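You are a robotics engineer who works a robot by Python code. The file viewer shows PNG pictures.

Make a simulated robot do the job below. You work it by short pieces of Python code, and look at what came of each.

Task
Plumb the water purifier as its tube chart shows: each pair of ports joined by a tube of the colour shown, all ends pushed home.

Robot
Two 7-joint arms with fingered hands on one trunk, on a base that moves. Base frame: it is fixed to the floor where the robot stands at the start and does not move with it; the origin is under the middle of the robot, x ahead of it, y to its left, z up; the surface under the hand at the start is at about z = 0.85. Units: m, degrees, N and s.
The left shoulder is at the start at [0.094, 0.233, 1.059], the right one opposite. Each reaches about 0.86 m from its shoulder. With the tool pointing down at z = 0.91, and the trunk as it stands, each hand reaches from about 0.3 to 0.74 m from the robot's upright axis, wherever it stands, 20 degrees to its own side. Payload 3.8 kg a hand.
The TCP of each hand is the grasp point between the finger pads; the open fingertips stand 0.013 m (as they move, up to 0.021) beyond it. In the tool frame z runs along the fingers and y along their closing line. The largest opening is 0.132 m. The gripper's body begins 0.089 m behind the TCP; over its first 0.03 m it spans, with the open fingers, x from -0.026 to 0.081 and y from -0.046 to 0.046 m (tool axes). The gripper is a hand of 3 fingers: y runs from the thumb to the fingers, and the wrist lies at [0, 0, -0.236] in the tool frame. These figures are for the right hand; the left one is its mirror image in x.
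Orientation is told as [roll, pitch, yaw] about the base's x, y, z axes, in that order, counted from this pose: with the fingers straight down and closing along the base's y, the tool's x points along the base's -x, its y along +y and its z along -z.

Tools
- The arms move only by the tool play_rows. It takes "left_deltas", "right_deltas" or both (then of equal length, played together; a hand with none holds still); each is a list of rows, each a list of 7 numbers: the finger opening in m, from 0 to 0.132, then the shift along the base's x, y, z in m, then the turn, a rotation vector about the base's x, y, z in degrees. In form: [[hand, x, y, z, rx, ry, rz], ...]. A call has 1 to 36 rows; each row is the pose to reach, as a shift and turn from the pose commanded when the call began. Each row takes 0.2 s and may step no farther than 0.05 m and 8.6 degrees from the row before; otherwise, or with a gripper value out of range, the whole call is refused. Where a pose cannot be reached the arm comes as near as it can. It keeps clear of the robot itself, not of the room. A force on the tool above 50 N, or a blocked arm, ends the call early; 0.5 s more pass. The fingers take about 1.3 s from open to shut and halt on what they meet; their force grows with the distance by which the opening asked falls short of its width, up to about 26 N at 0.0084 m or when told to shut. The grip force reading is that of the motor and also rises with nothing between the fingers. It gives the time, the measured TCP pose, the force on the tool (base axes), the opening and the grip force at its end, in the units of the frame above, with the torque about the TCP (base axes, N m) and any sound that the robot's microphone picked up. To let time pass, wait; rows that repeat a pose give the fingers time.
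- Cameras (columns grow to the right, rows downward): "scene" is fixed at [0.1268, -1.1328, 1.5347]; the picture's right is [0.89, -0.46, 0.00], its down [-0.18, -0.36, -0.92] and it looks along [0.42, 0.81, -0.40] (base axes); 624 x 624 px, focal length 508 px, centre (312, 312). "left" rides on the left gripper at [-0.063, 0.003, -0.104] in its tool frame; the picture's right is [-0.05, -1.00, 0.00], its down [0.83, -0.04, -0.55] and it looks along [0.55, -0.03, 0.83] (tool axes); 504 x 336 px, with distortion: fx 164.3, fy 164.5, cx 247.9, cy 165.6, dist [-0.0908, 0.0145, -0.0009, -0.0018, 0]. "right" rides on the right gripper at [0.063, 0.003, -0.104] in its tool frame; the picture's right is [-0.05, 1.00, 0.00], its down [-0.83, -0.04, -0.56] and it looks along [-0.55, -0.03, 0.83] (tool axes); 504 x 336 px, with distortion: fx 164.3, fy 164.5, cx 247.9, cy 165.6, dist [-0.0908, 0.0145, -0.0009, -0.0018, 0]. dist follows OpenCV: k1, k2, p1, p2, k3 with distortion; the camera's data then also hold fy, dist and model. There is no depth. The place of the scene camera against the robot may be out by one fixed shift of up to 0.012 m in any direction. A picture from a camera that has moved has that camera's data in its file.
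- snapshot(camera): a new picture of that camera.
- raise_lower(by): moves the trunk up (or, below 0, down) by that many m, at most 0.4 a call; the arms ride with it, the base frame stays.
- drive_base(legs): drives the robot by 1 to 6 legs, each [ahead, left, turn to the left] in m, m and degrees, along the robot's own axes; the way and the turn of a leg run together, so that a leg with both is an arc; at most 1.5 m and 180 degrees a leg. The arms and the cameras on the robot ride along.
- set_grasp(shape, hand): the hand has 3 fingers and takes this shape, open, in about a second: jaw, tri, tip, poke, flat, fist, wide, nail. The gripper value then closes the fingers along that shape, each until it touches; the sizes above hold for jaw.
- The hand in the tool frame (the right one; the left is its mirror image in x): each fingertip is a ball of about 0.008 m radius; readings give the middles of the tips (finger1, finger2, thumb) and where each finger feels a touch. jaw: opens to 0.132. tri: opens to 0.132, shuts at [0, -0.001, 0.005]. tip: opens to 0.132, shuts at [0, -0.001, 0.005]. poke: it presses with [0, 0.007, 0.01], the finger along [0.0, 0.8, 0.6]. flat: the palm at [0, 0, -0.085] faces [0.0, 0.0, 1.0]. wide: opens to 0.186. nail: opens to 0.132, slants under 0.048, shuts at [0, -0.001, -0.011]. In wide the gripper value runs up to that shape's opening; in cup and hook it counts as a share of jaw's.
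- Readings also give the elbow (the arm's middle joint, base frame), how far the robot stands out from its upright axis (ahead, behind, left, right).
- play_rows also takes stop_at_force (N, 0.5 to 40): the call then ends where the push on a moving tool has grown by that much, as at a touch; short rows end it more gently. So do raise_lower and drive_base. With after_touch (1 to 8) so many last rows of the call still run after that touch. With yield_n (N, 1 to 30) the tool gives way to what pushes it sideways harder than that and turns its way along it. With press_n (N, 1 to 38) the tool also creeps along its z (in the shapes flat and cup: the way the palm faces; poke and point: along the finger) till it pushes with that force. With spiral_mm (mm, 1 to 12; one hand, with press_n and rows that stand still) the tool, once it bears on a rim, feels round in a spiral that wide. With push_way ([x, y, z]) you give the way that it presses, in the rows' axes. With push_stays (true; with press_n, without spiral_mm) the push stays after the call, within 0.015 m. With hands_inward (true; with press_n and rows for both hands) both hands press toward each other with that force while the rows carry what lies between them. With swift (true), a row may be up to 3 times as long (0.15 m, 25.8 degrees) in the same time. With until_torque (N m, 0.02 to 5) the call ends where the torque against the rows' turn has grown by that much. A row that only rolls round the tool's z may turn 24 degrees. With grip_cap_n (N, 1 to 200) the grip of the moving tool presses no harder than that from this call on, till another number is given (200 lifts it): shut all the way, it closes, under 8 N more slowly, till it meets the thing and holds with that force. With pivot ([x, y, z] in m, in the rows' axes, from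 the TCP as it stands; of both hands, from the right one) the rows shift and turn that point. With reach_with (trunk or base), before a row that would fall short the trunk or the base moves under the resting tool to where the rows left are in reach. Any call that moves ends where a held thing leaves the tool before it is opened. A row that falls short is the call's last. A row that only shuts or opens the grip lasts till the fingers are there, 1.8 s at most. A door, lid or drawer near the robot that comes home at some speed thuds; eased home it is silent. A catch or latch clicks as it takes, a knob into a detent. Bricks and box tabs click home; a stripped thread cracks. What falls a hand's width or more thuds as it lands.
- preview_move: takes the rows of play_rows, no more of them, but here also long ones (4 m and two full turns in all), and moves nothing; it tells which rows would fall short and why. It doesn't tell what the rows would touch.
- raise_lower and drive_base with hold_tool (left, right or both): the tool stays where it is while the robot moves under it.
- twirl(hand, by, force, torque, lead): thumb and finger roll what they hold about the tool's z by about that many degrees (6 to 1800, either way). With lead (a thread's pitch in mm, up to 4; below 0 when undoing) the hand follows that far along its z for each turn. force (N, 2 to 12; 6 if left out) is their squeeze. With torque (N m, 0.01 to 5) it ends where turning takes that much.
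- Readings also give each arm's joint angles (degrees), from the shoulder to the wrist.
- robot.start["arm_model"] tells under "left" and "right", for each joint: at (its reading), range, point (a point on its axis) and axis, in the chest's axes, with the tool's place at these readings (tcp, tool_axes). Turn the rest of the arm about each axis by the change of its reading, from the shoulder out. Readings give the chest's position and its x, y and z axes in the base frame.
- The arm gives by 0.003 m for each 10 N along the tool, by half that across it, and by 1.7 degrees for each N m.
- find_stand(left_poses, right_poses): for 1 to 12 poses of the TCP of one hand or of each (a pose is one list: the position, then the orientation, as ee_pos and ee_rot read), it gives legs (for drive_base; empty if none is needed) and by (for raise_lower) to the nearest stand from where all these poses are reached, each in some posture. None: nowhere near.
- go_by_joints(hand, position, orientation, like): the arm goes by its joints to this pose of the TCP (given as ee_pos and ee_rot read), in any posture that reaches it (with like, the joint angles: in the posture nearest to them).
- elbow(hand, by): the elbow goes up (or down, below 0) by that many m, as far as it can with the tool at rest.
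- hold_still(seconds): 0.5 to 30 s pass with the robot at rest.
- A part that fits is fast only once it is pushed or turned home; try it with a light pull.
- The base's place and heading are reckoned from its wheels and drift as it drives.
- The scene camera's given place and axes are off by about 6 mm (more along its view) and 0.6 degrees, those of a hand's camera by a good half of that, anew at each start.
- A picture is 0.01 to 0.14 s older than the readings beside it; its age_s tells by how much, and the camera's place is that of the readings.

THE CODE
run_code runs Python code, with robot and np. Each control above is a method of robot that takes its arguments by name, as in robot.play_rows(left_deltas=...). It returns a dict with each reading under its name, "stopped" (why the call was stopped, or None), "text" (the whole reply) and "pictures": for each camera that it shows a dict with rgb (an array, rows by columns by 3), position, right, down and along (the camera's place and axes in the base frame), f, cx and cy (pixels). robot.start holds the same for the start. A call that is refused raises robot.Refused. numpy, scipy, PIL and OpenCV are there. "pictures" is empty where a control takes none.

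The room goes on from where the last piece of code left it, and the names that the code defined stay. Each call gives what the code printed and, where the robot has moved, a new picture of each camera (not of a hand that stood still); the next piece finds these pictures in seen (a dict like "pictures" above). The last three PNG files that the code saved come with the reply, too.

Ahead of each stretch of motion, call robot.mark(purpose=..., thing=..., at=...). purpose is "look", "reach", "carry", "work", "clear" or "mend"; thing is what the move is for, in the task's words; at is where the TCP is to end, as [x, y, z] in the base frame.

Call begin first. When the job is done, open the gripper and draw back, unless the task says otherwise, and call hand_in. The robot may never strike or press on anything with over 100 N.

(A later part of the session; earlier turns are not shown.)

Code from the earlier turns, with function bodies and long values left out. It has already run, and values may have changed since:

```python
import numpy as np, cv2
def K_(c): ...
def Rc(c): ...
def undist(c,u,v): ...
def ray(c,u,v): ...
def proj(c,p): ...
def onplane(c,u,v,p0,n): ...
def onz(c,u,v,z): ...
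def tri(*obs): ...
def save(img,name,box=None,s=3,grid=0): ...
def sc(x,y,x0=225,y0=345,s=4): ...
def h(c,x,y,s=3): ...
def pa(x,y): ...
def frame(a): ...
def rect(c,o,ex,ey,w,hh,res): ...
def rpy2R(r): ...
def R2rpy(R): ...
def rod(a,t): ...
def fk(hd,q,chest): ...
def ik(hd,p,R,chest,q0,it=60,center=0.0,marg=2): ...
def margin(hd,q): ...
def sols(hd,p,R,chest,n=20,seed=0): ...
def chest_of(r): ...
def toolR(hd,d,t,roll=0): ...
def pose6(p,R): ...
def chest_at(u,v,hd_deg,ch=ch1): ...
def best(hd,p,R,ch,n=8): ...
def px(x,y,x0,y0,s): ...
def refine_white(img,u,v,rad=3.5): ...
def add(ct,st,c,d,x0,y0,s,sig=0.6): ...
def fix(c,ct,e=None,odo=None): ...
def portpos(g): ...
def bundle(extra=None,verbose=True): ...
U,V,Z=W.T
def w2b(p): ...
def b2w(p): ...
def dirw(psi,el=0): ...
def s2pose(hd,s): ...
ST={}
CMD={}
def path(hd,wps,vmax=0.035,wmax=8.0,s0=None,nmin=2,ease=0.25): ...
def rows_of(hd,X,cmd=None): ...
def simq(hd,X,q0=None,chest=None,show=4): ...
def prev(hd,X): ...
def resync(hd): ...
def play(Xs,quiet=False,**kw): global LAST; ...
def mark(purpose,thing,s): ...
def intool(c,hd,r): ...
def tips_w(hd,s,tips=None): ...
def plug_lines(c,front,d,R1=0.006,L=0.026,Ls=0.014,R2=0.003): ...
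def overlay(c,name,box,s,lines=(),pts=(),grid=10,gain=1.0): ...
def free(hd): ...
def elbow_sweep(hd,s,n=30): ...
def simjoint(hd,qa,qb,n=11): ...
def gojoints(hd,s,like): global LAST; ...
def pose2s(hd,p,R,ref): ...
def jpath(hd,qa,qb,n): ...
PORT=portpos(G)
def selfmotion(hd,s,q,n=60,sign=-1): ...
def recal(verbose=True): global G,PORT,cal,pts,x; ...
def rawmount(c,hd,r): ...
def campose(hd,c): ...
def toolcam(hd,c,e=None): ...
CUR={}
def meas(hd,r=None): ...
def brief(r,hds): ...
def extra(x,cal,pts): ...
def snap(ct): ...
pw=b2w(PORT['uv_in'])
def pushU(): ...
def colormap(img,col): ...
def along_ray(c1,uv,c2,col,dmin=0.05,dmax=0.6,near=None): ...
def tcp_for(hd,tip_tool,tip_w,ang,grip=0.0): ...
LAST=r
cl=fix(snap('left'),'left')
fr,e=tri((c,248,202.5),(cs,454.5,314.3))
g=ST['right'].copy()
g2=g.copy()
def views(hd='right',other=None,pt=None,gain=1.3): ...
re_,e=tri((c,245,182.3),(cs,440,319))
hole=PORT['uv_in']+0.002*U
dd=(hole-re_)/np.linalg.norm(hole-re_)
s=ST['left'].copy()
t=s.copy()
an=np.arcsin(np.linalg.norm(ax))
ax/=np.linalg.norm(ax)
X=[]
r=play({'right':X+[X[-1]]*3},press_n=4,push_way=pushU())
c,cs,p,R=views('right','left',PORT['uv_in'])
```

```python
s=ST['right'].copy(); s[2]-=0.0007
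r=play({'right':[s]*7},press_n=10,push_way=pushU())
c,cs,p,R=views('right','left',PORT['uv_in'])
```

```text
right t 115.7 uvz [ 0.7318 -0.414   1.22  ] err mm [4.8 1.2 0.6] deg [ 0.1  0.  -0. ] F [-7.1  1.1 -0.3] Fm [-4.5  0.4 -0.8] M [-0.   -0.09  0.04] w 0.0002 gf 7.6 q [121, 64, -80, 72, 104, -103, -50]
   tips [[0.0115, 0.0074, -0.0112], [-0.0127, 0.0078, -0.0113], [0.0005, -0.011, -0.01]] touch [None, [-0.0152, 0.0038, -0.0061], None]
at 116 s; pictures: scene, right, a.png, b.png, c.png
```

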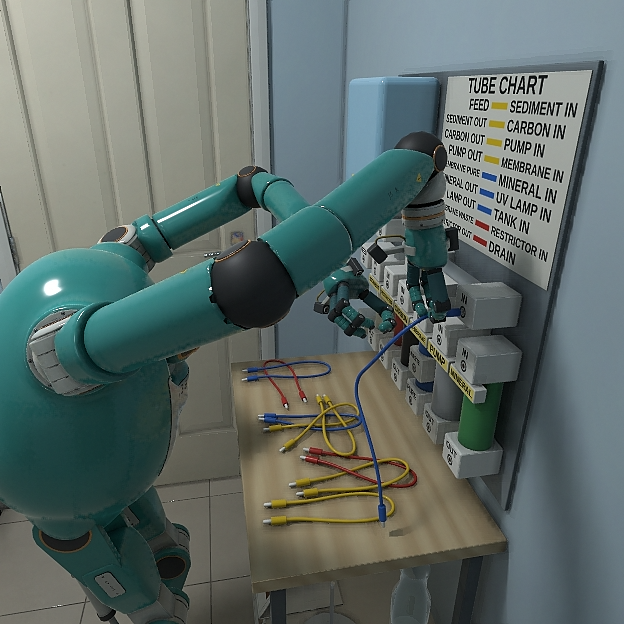

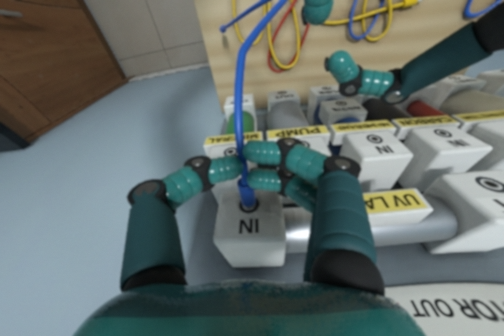

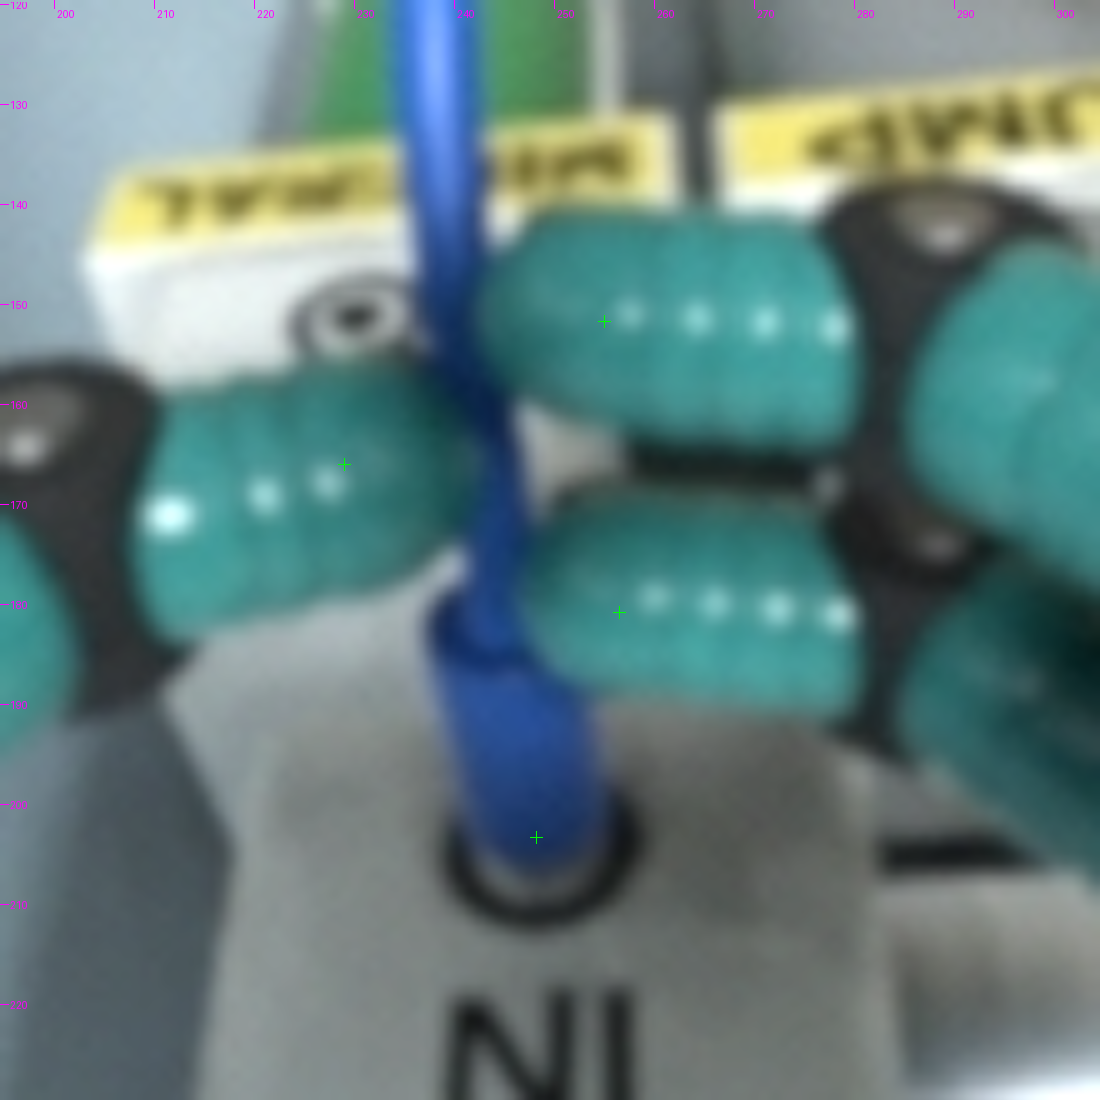

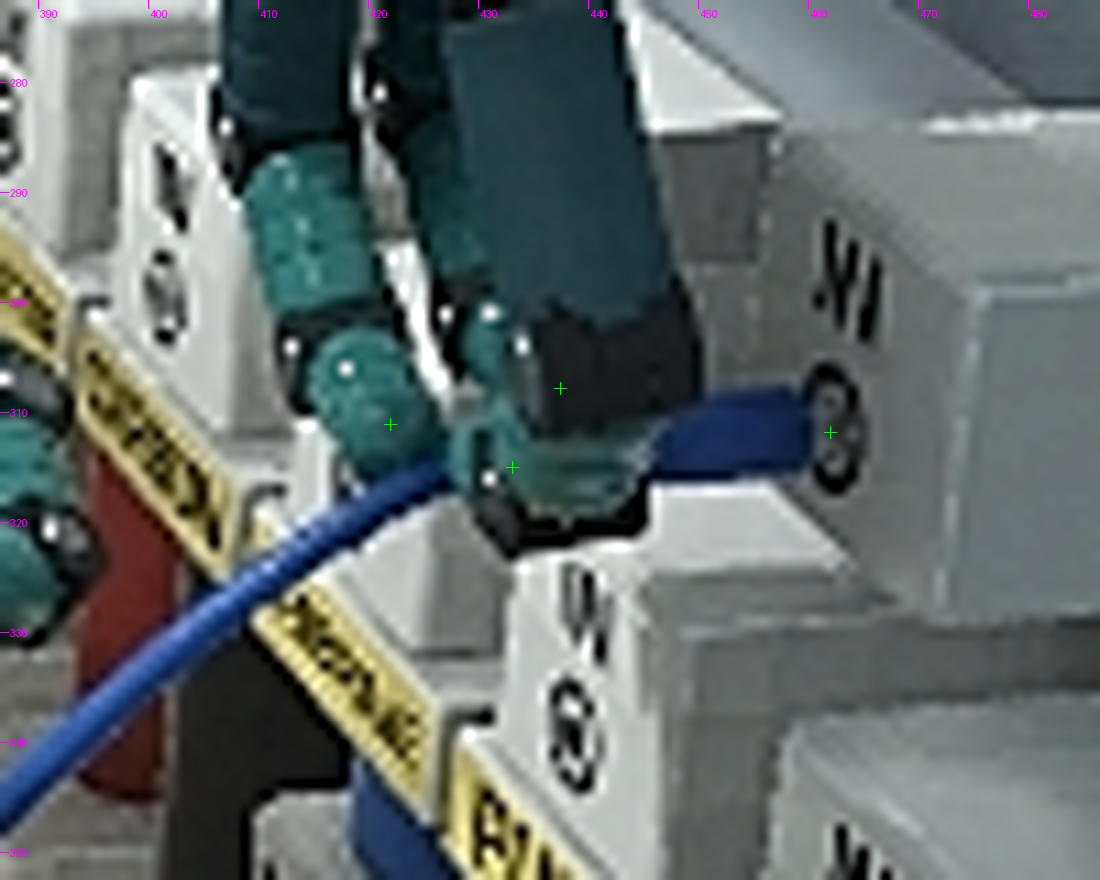

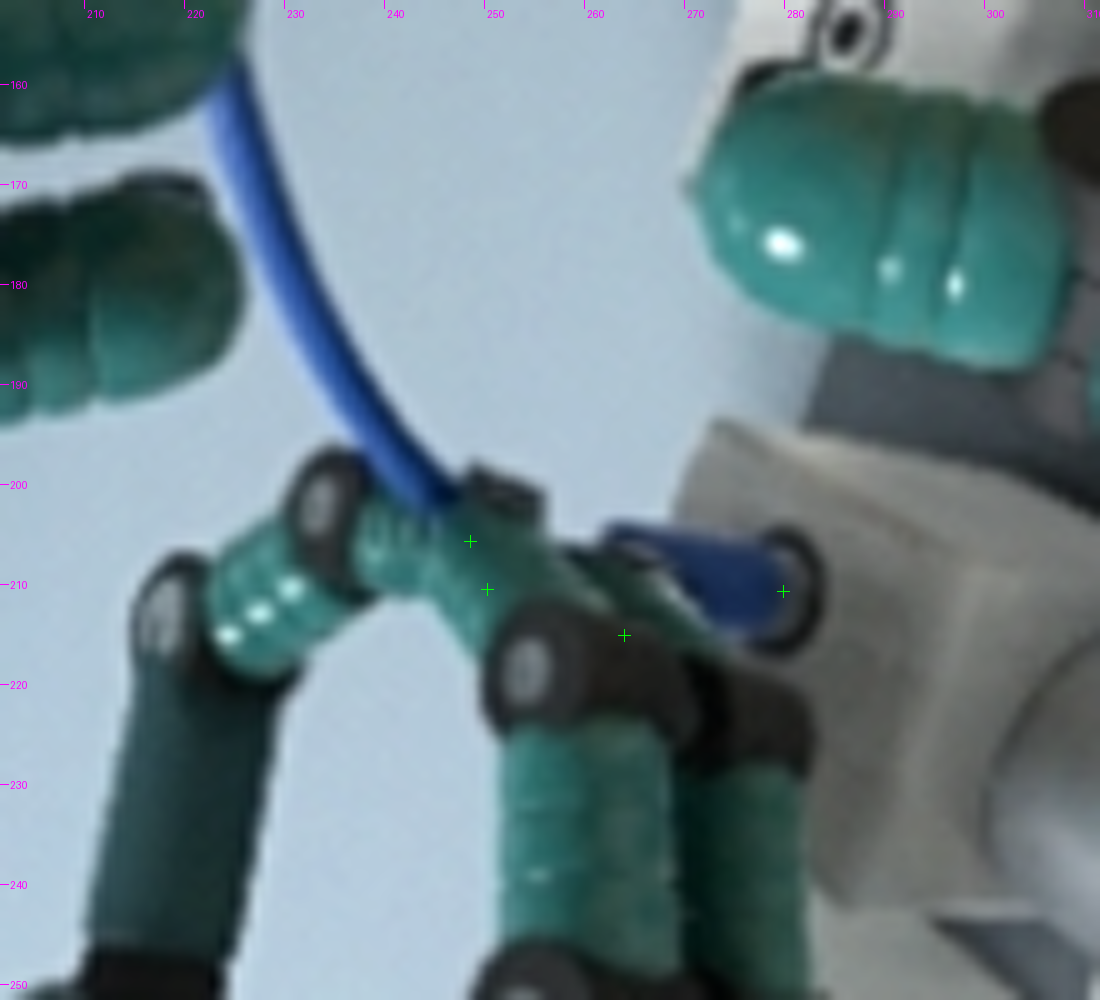

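```python
s=ST['right'].copy(); s[1]-=0.001
r=play({'right':[s]*9},press_n=14,push_way=pushU())
c,cs,p,R=views('right','left',PORT['uv_in'])
```

```text
right t 118.0 uvz [ 0.7357 -0.416   1.2203] err mm [ 3.9 -1.1  0.3] deg [-0.1  0.1  0.3] F [-8.9  0.6 -1. ] Fm [-10.2   1.5  -1.1] M [-0.02 -0.09  0.03] w 0.0002 gf 7.6 q [121, 63, -79, 70, 103, -103, -51]
   tips [[0.0115, 0.0074, -0.0112], [-0.0127, 0.0078, -0.0113], [0.0005, -0.011, -0.01]] touch [None, [-0.0161, 0.004, -0.0055], None]
  >> heard: snap
at 118 s; pictures: scene, right, a.png, b.png, c.png
```

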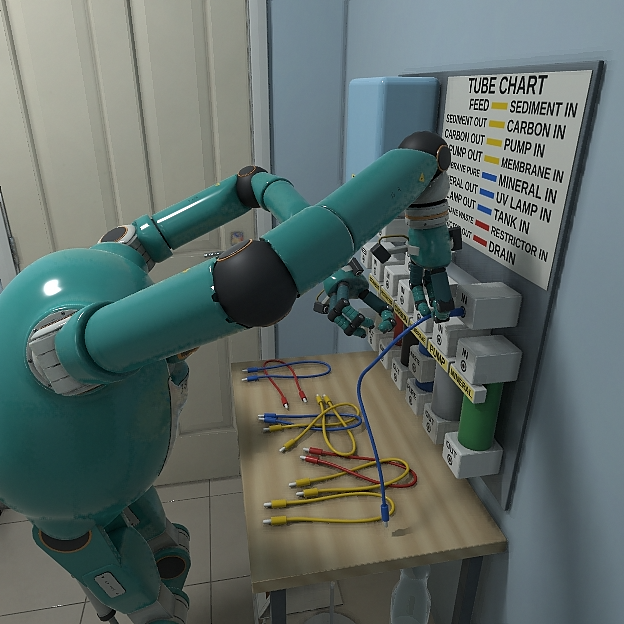

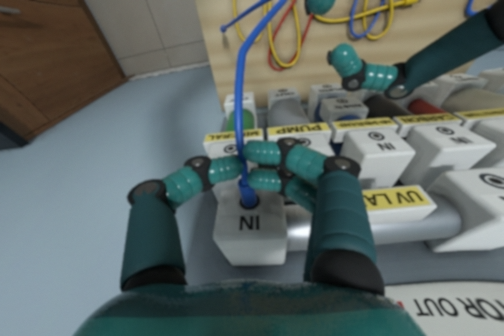

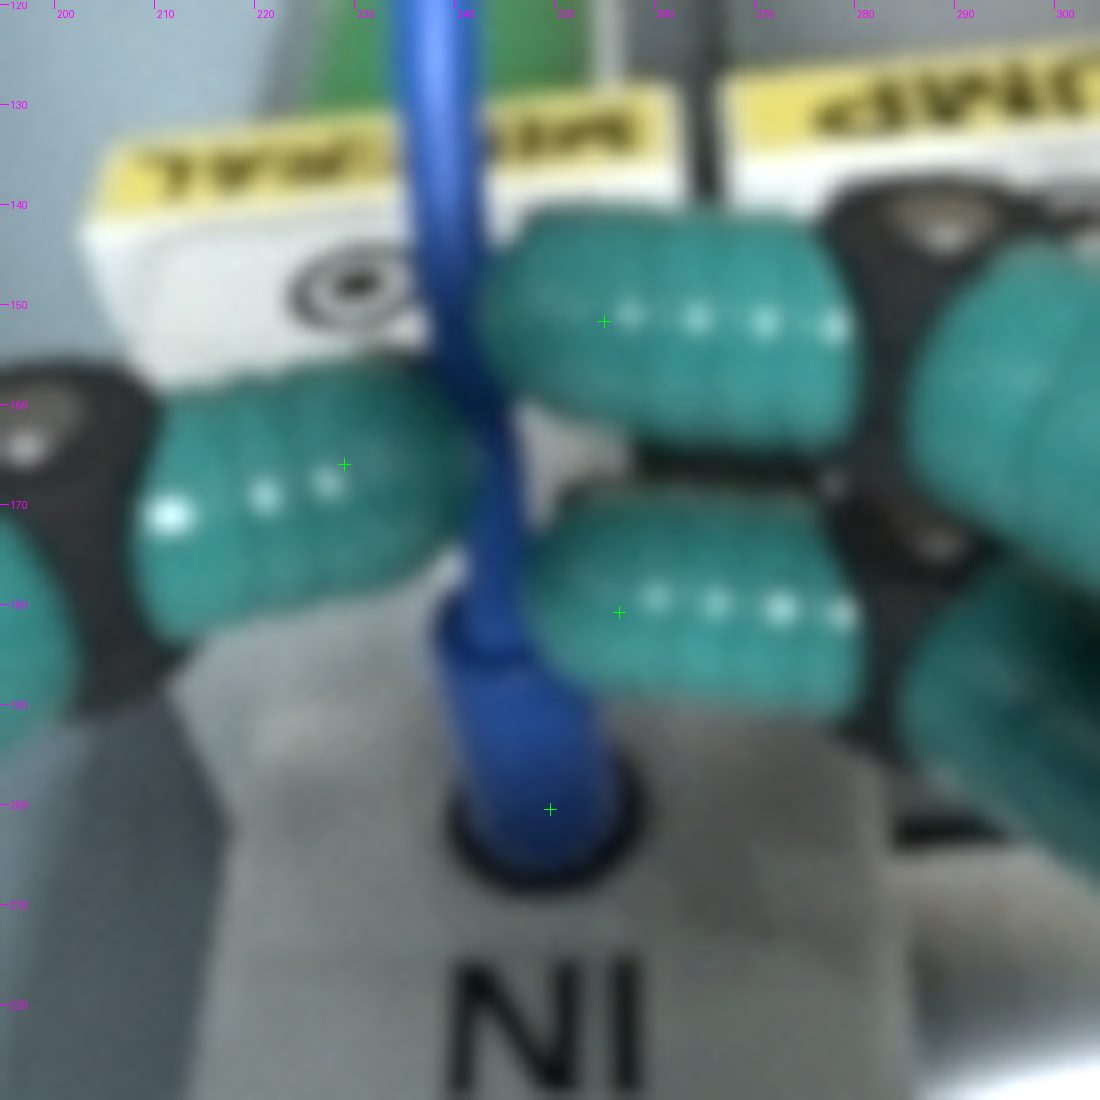

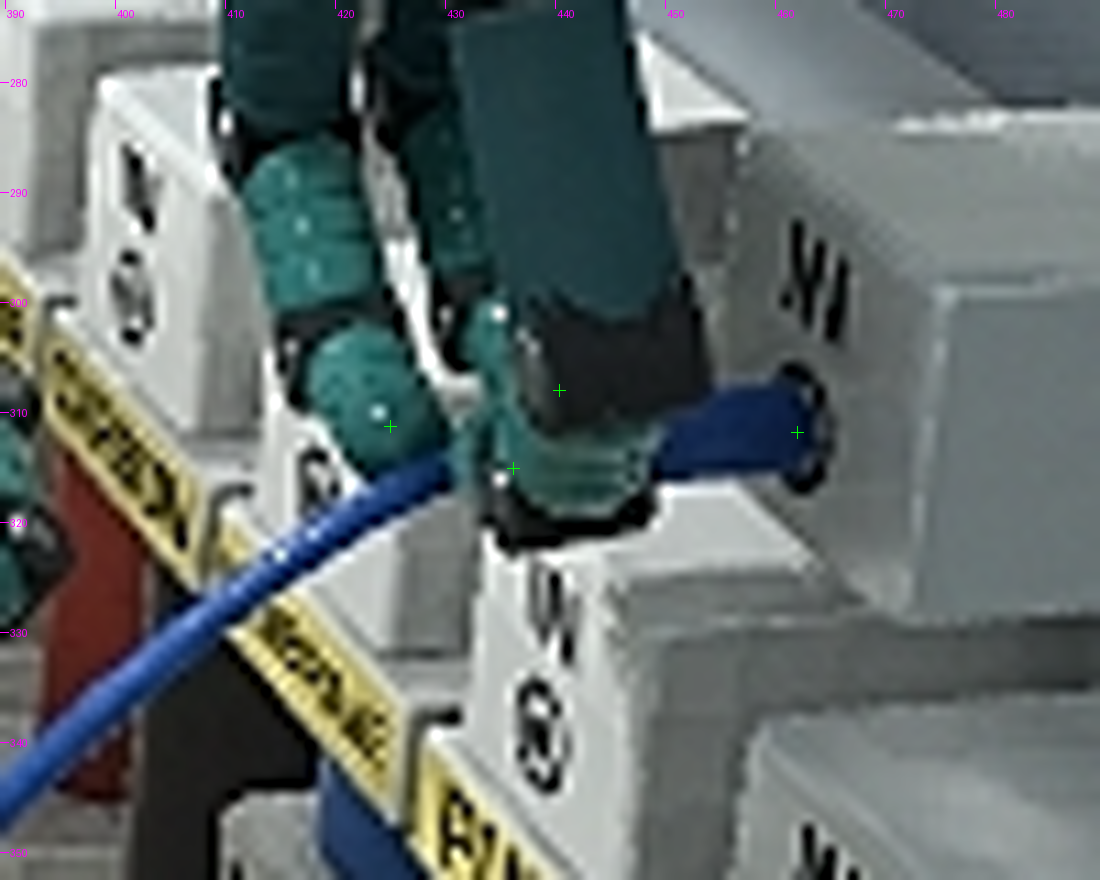

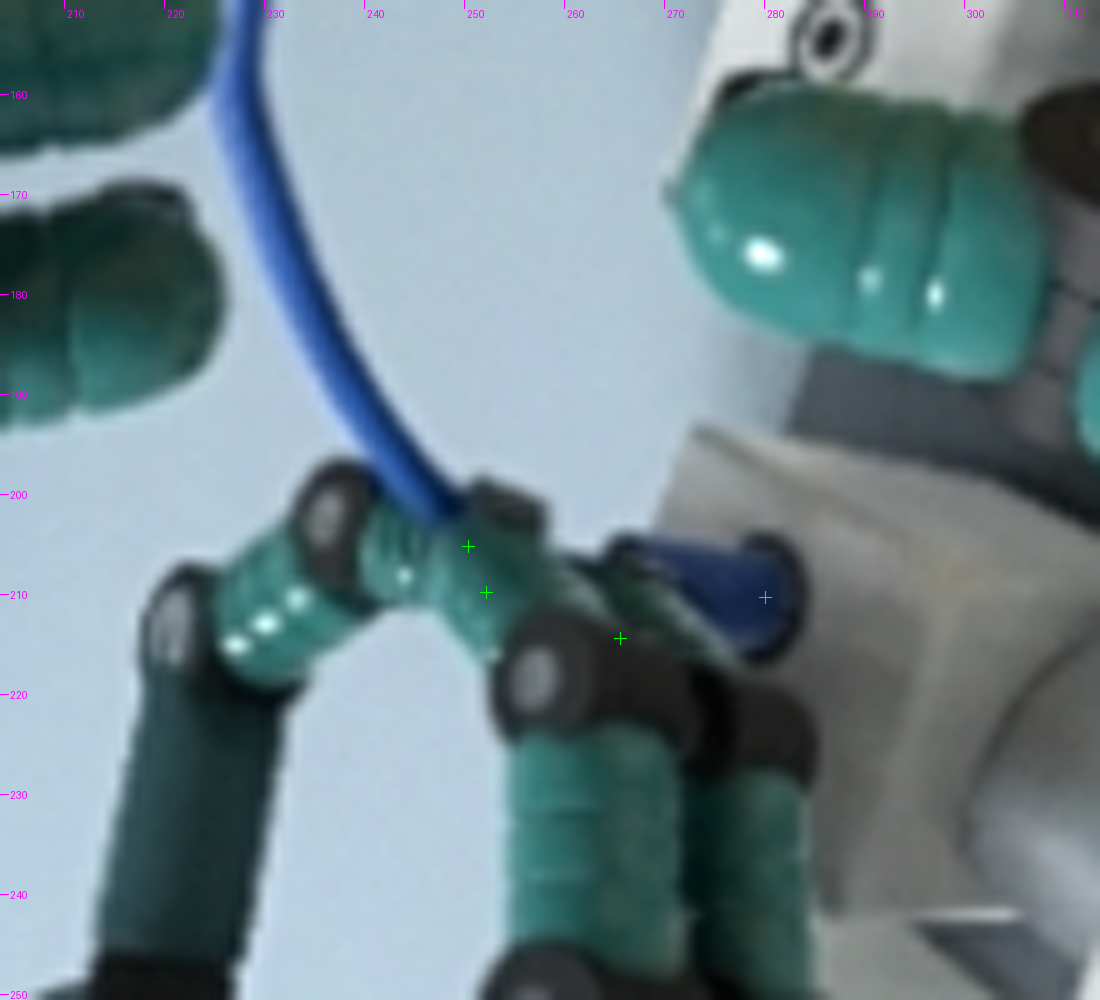

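```python
s=ST['right'].copy(); a=s.copy(); a[0]-=0.002; b=s.copy(); b[0]-=0.0035
mark('work','blue tube end in UV LAMP IN',b)
r=play({'right':[a,b,b,b]})
c,cs,p,R=views('right',None,PORT['uv_in'])
save(CUR['scene']['rgb'],'c.png',(330,330,450,560),5,10)
```

```text
right t 118.8 uvz [ 0.7362 -0.4158  1.2184] err mm [ 4.   0.2 -1.9] deg [ 0.  -0.2 -0.2] F [-2.8  0.9 -0.9] Fm [-2.8  1.4 -0.5] M [ 0.03 -0.03  0.04] w 0.0002 gf 7.8 q [121, 64, -79, 71, 103, -103, -51]
   tips [[0.0115, 0.0074, -0.0112], [-0.0127, 0.0078, -0.0113], [0.0005, -0.011, -0.01]] touch [None, [-0.017, 0.0054, -0.008], None]
at 119 s; pictures: scene, a.png, b.png, c.png
```

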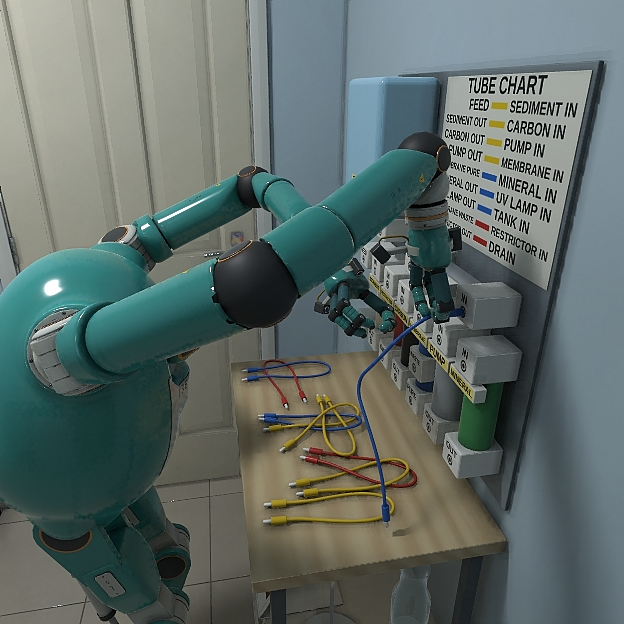

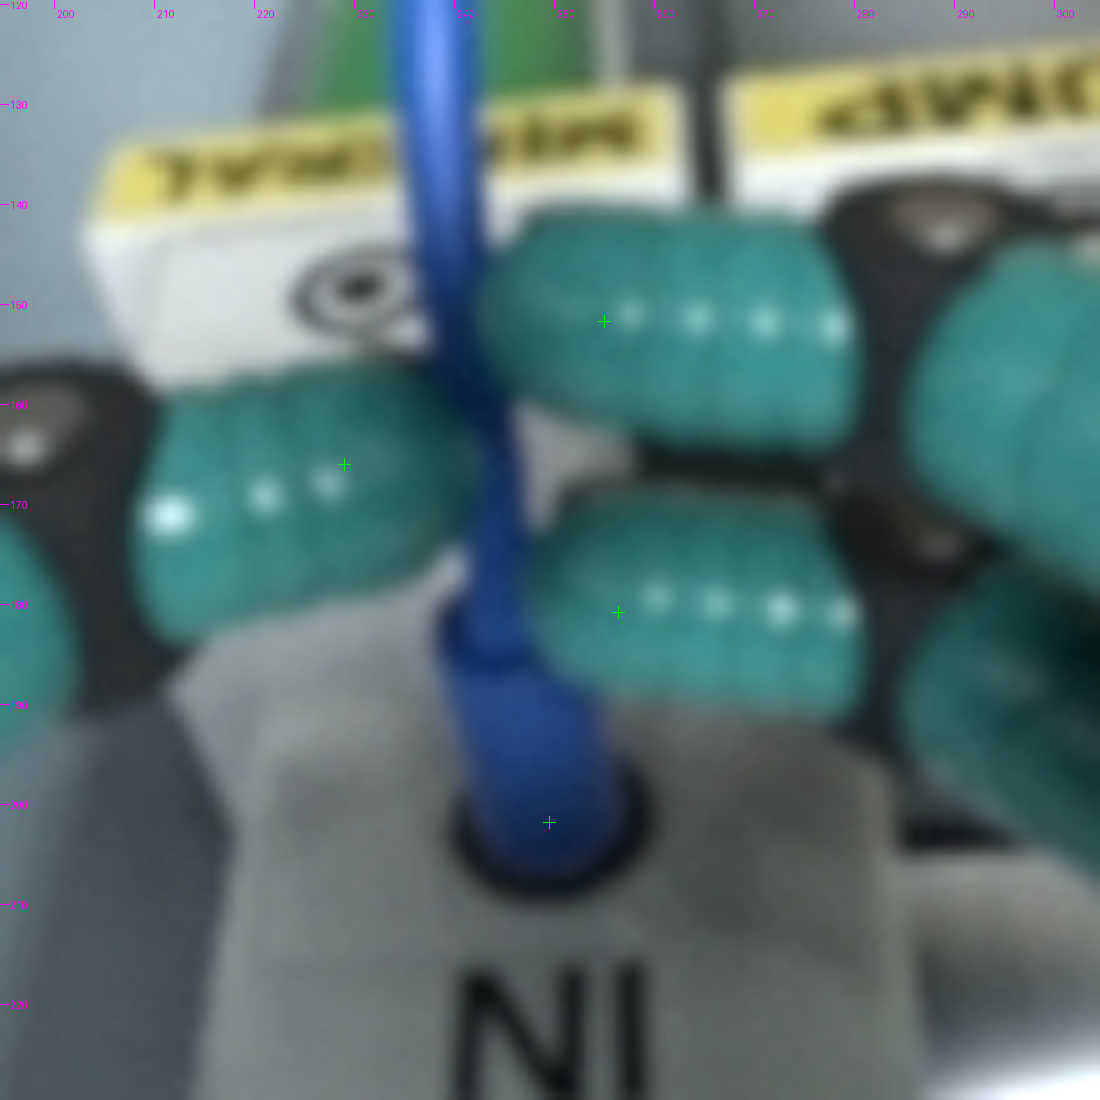

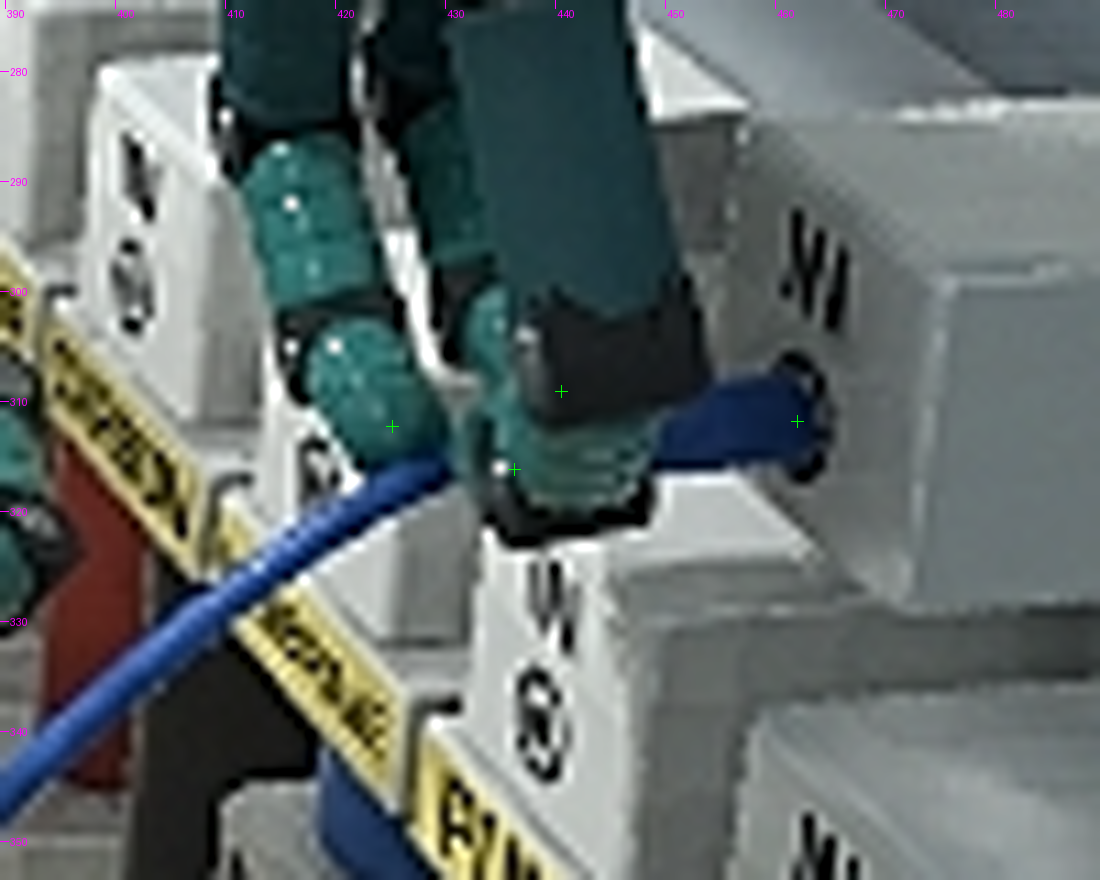

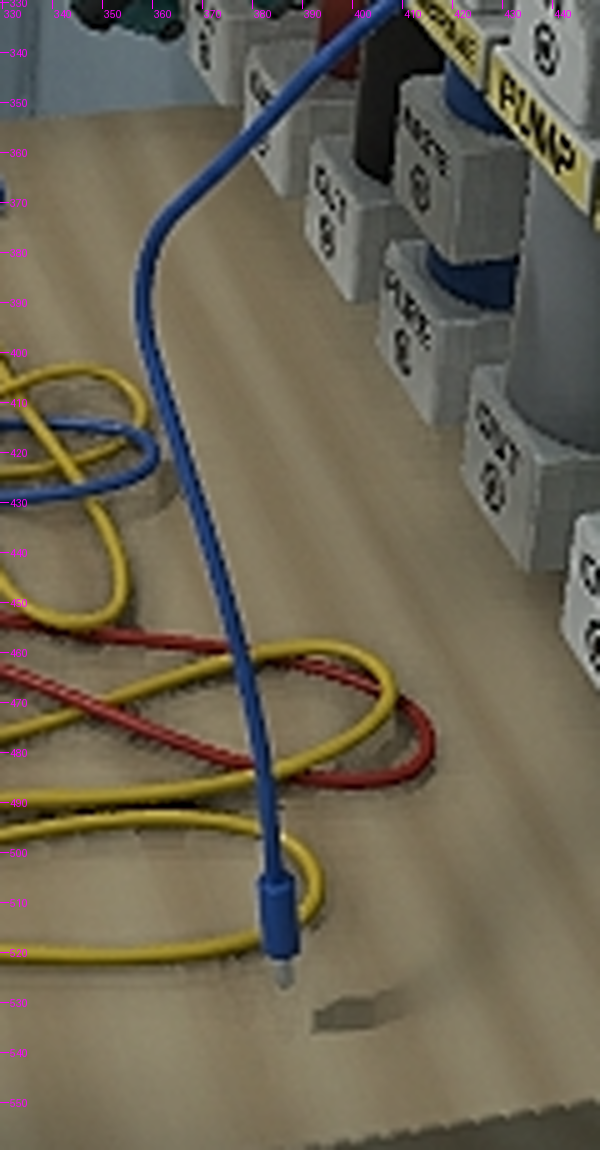

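```python
free('right'); s=ST['right'].copy()
r=play({'right':[s]*6},press_n=3,push_way=[float(-t) for t in U])
c,cs,p,R=views('right',None,PORT['uv_in'])
```

```text
right t 120.2 uvz [ 0.7342 -0.4168  1.2194] err mm [-2. -1.  1.] deg [-0.  -0.1 -0.2] F [2.9 0.3 0. ] Fm [ 1.9  0.2 -0.1] M [-0.05  0.01  0.05] w 0.0002 gf 7.6 q [120, 64, -79, 71, 103, -103, -50]
   tips [[0.0121, 0.0069, -0.0088], [-0.0127, 0.0078, -0.0113], [0.0005, -0.011, -0.01]] touch [None, [-0.0178, 0.0063, -0.0087], None]
at 120 s; pictures: scene, a.png, b.png
```

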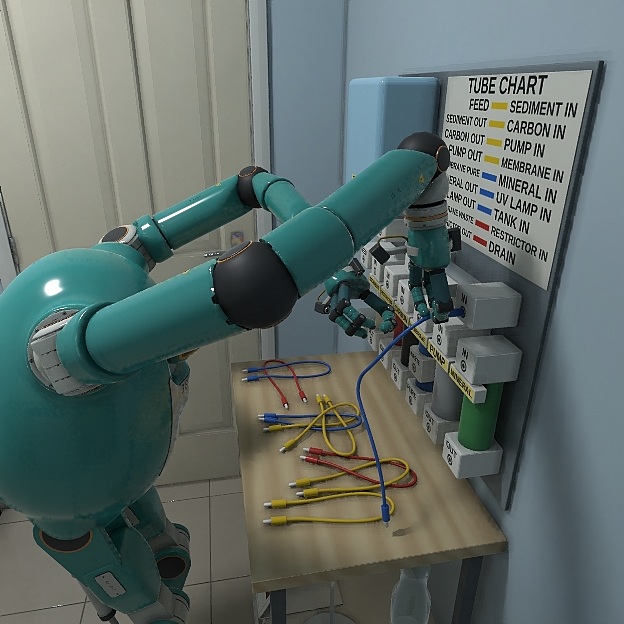

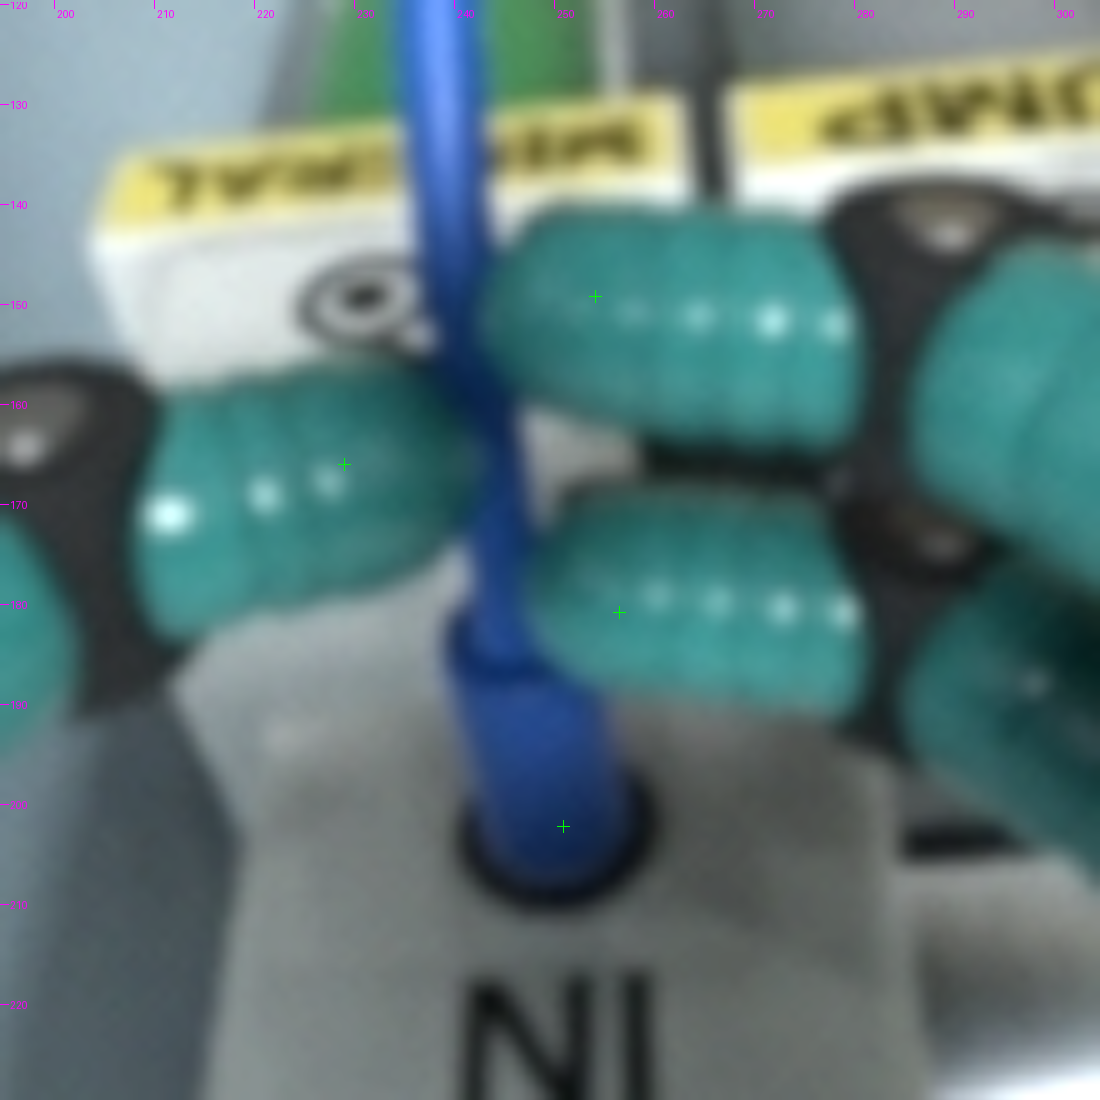

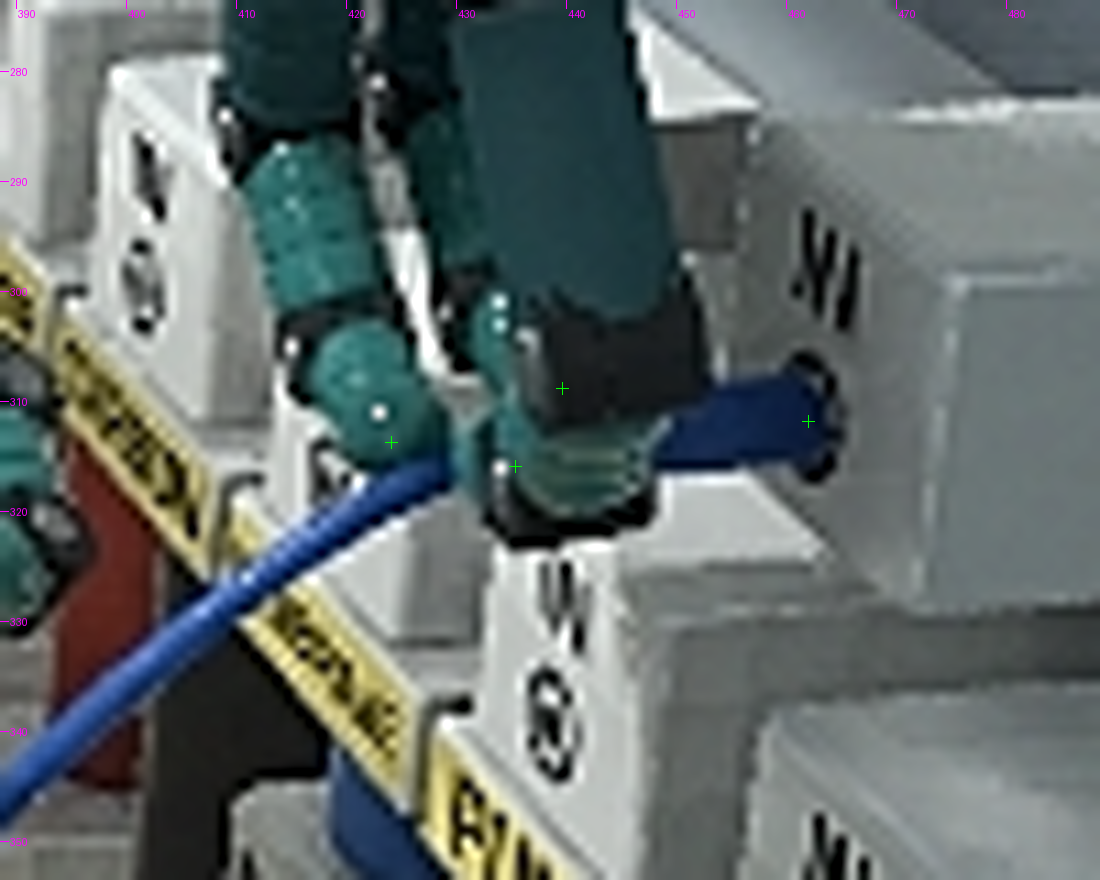

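```python
c=fix(CUR['right'],'right'); cs=fix(CUR['scene'],'scene')
overlay(c,'a.png',(200,0,320,80),10,[],[],gain=1.3); overlay(cs,'b.png',(355,440,425,545),10,[],[],gain=1.3)
for uv in [(226,30),(232,23),(245,15),(258,7)]: print(uv,along_ray(c,uv,cs,'B',0.15,0.6))
```

```text
(226, 30) [([0.6657, -0.4559, 0.8947], 66.5)]
(232, 23) [([0.655, -0.4163, 1.1615], 2.5), ([0.6556, -0.4343, 0.9714], 28.0)]
(245, 15) [([0.6515, -0.4066, 1.1531], 11.5), ([0.6487, -0.4107, 1.0071], 21.5)]
(258, 7) [([0.6474, -0.396, 1.138], 11.5), ([0.643, -0.3923, 1.031], 21.0)]
at 120 s; pictures: a.png, b.png
```

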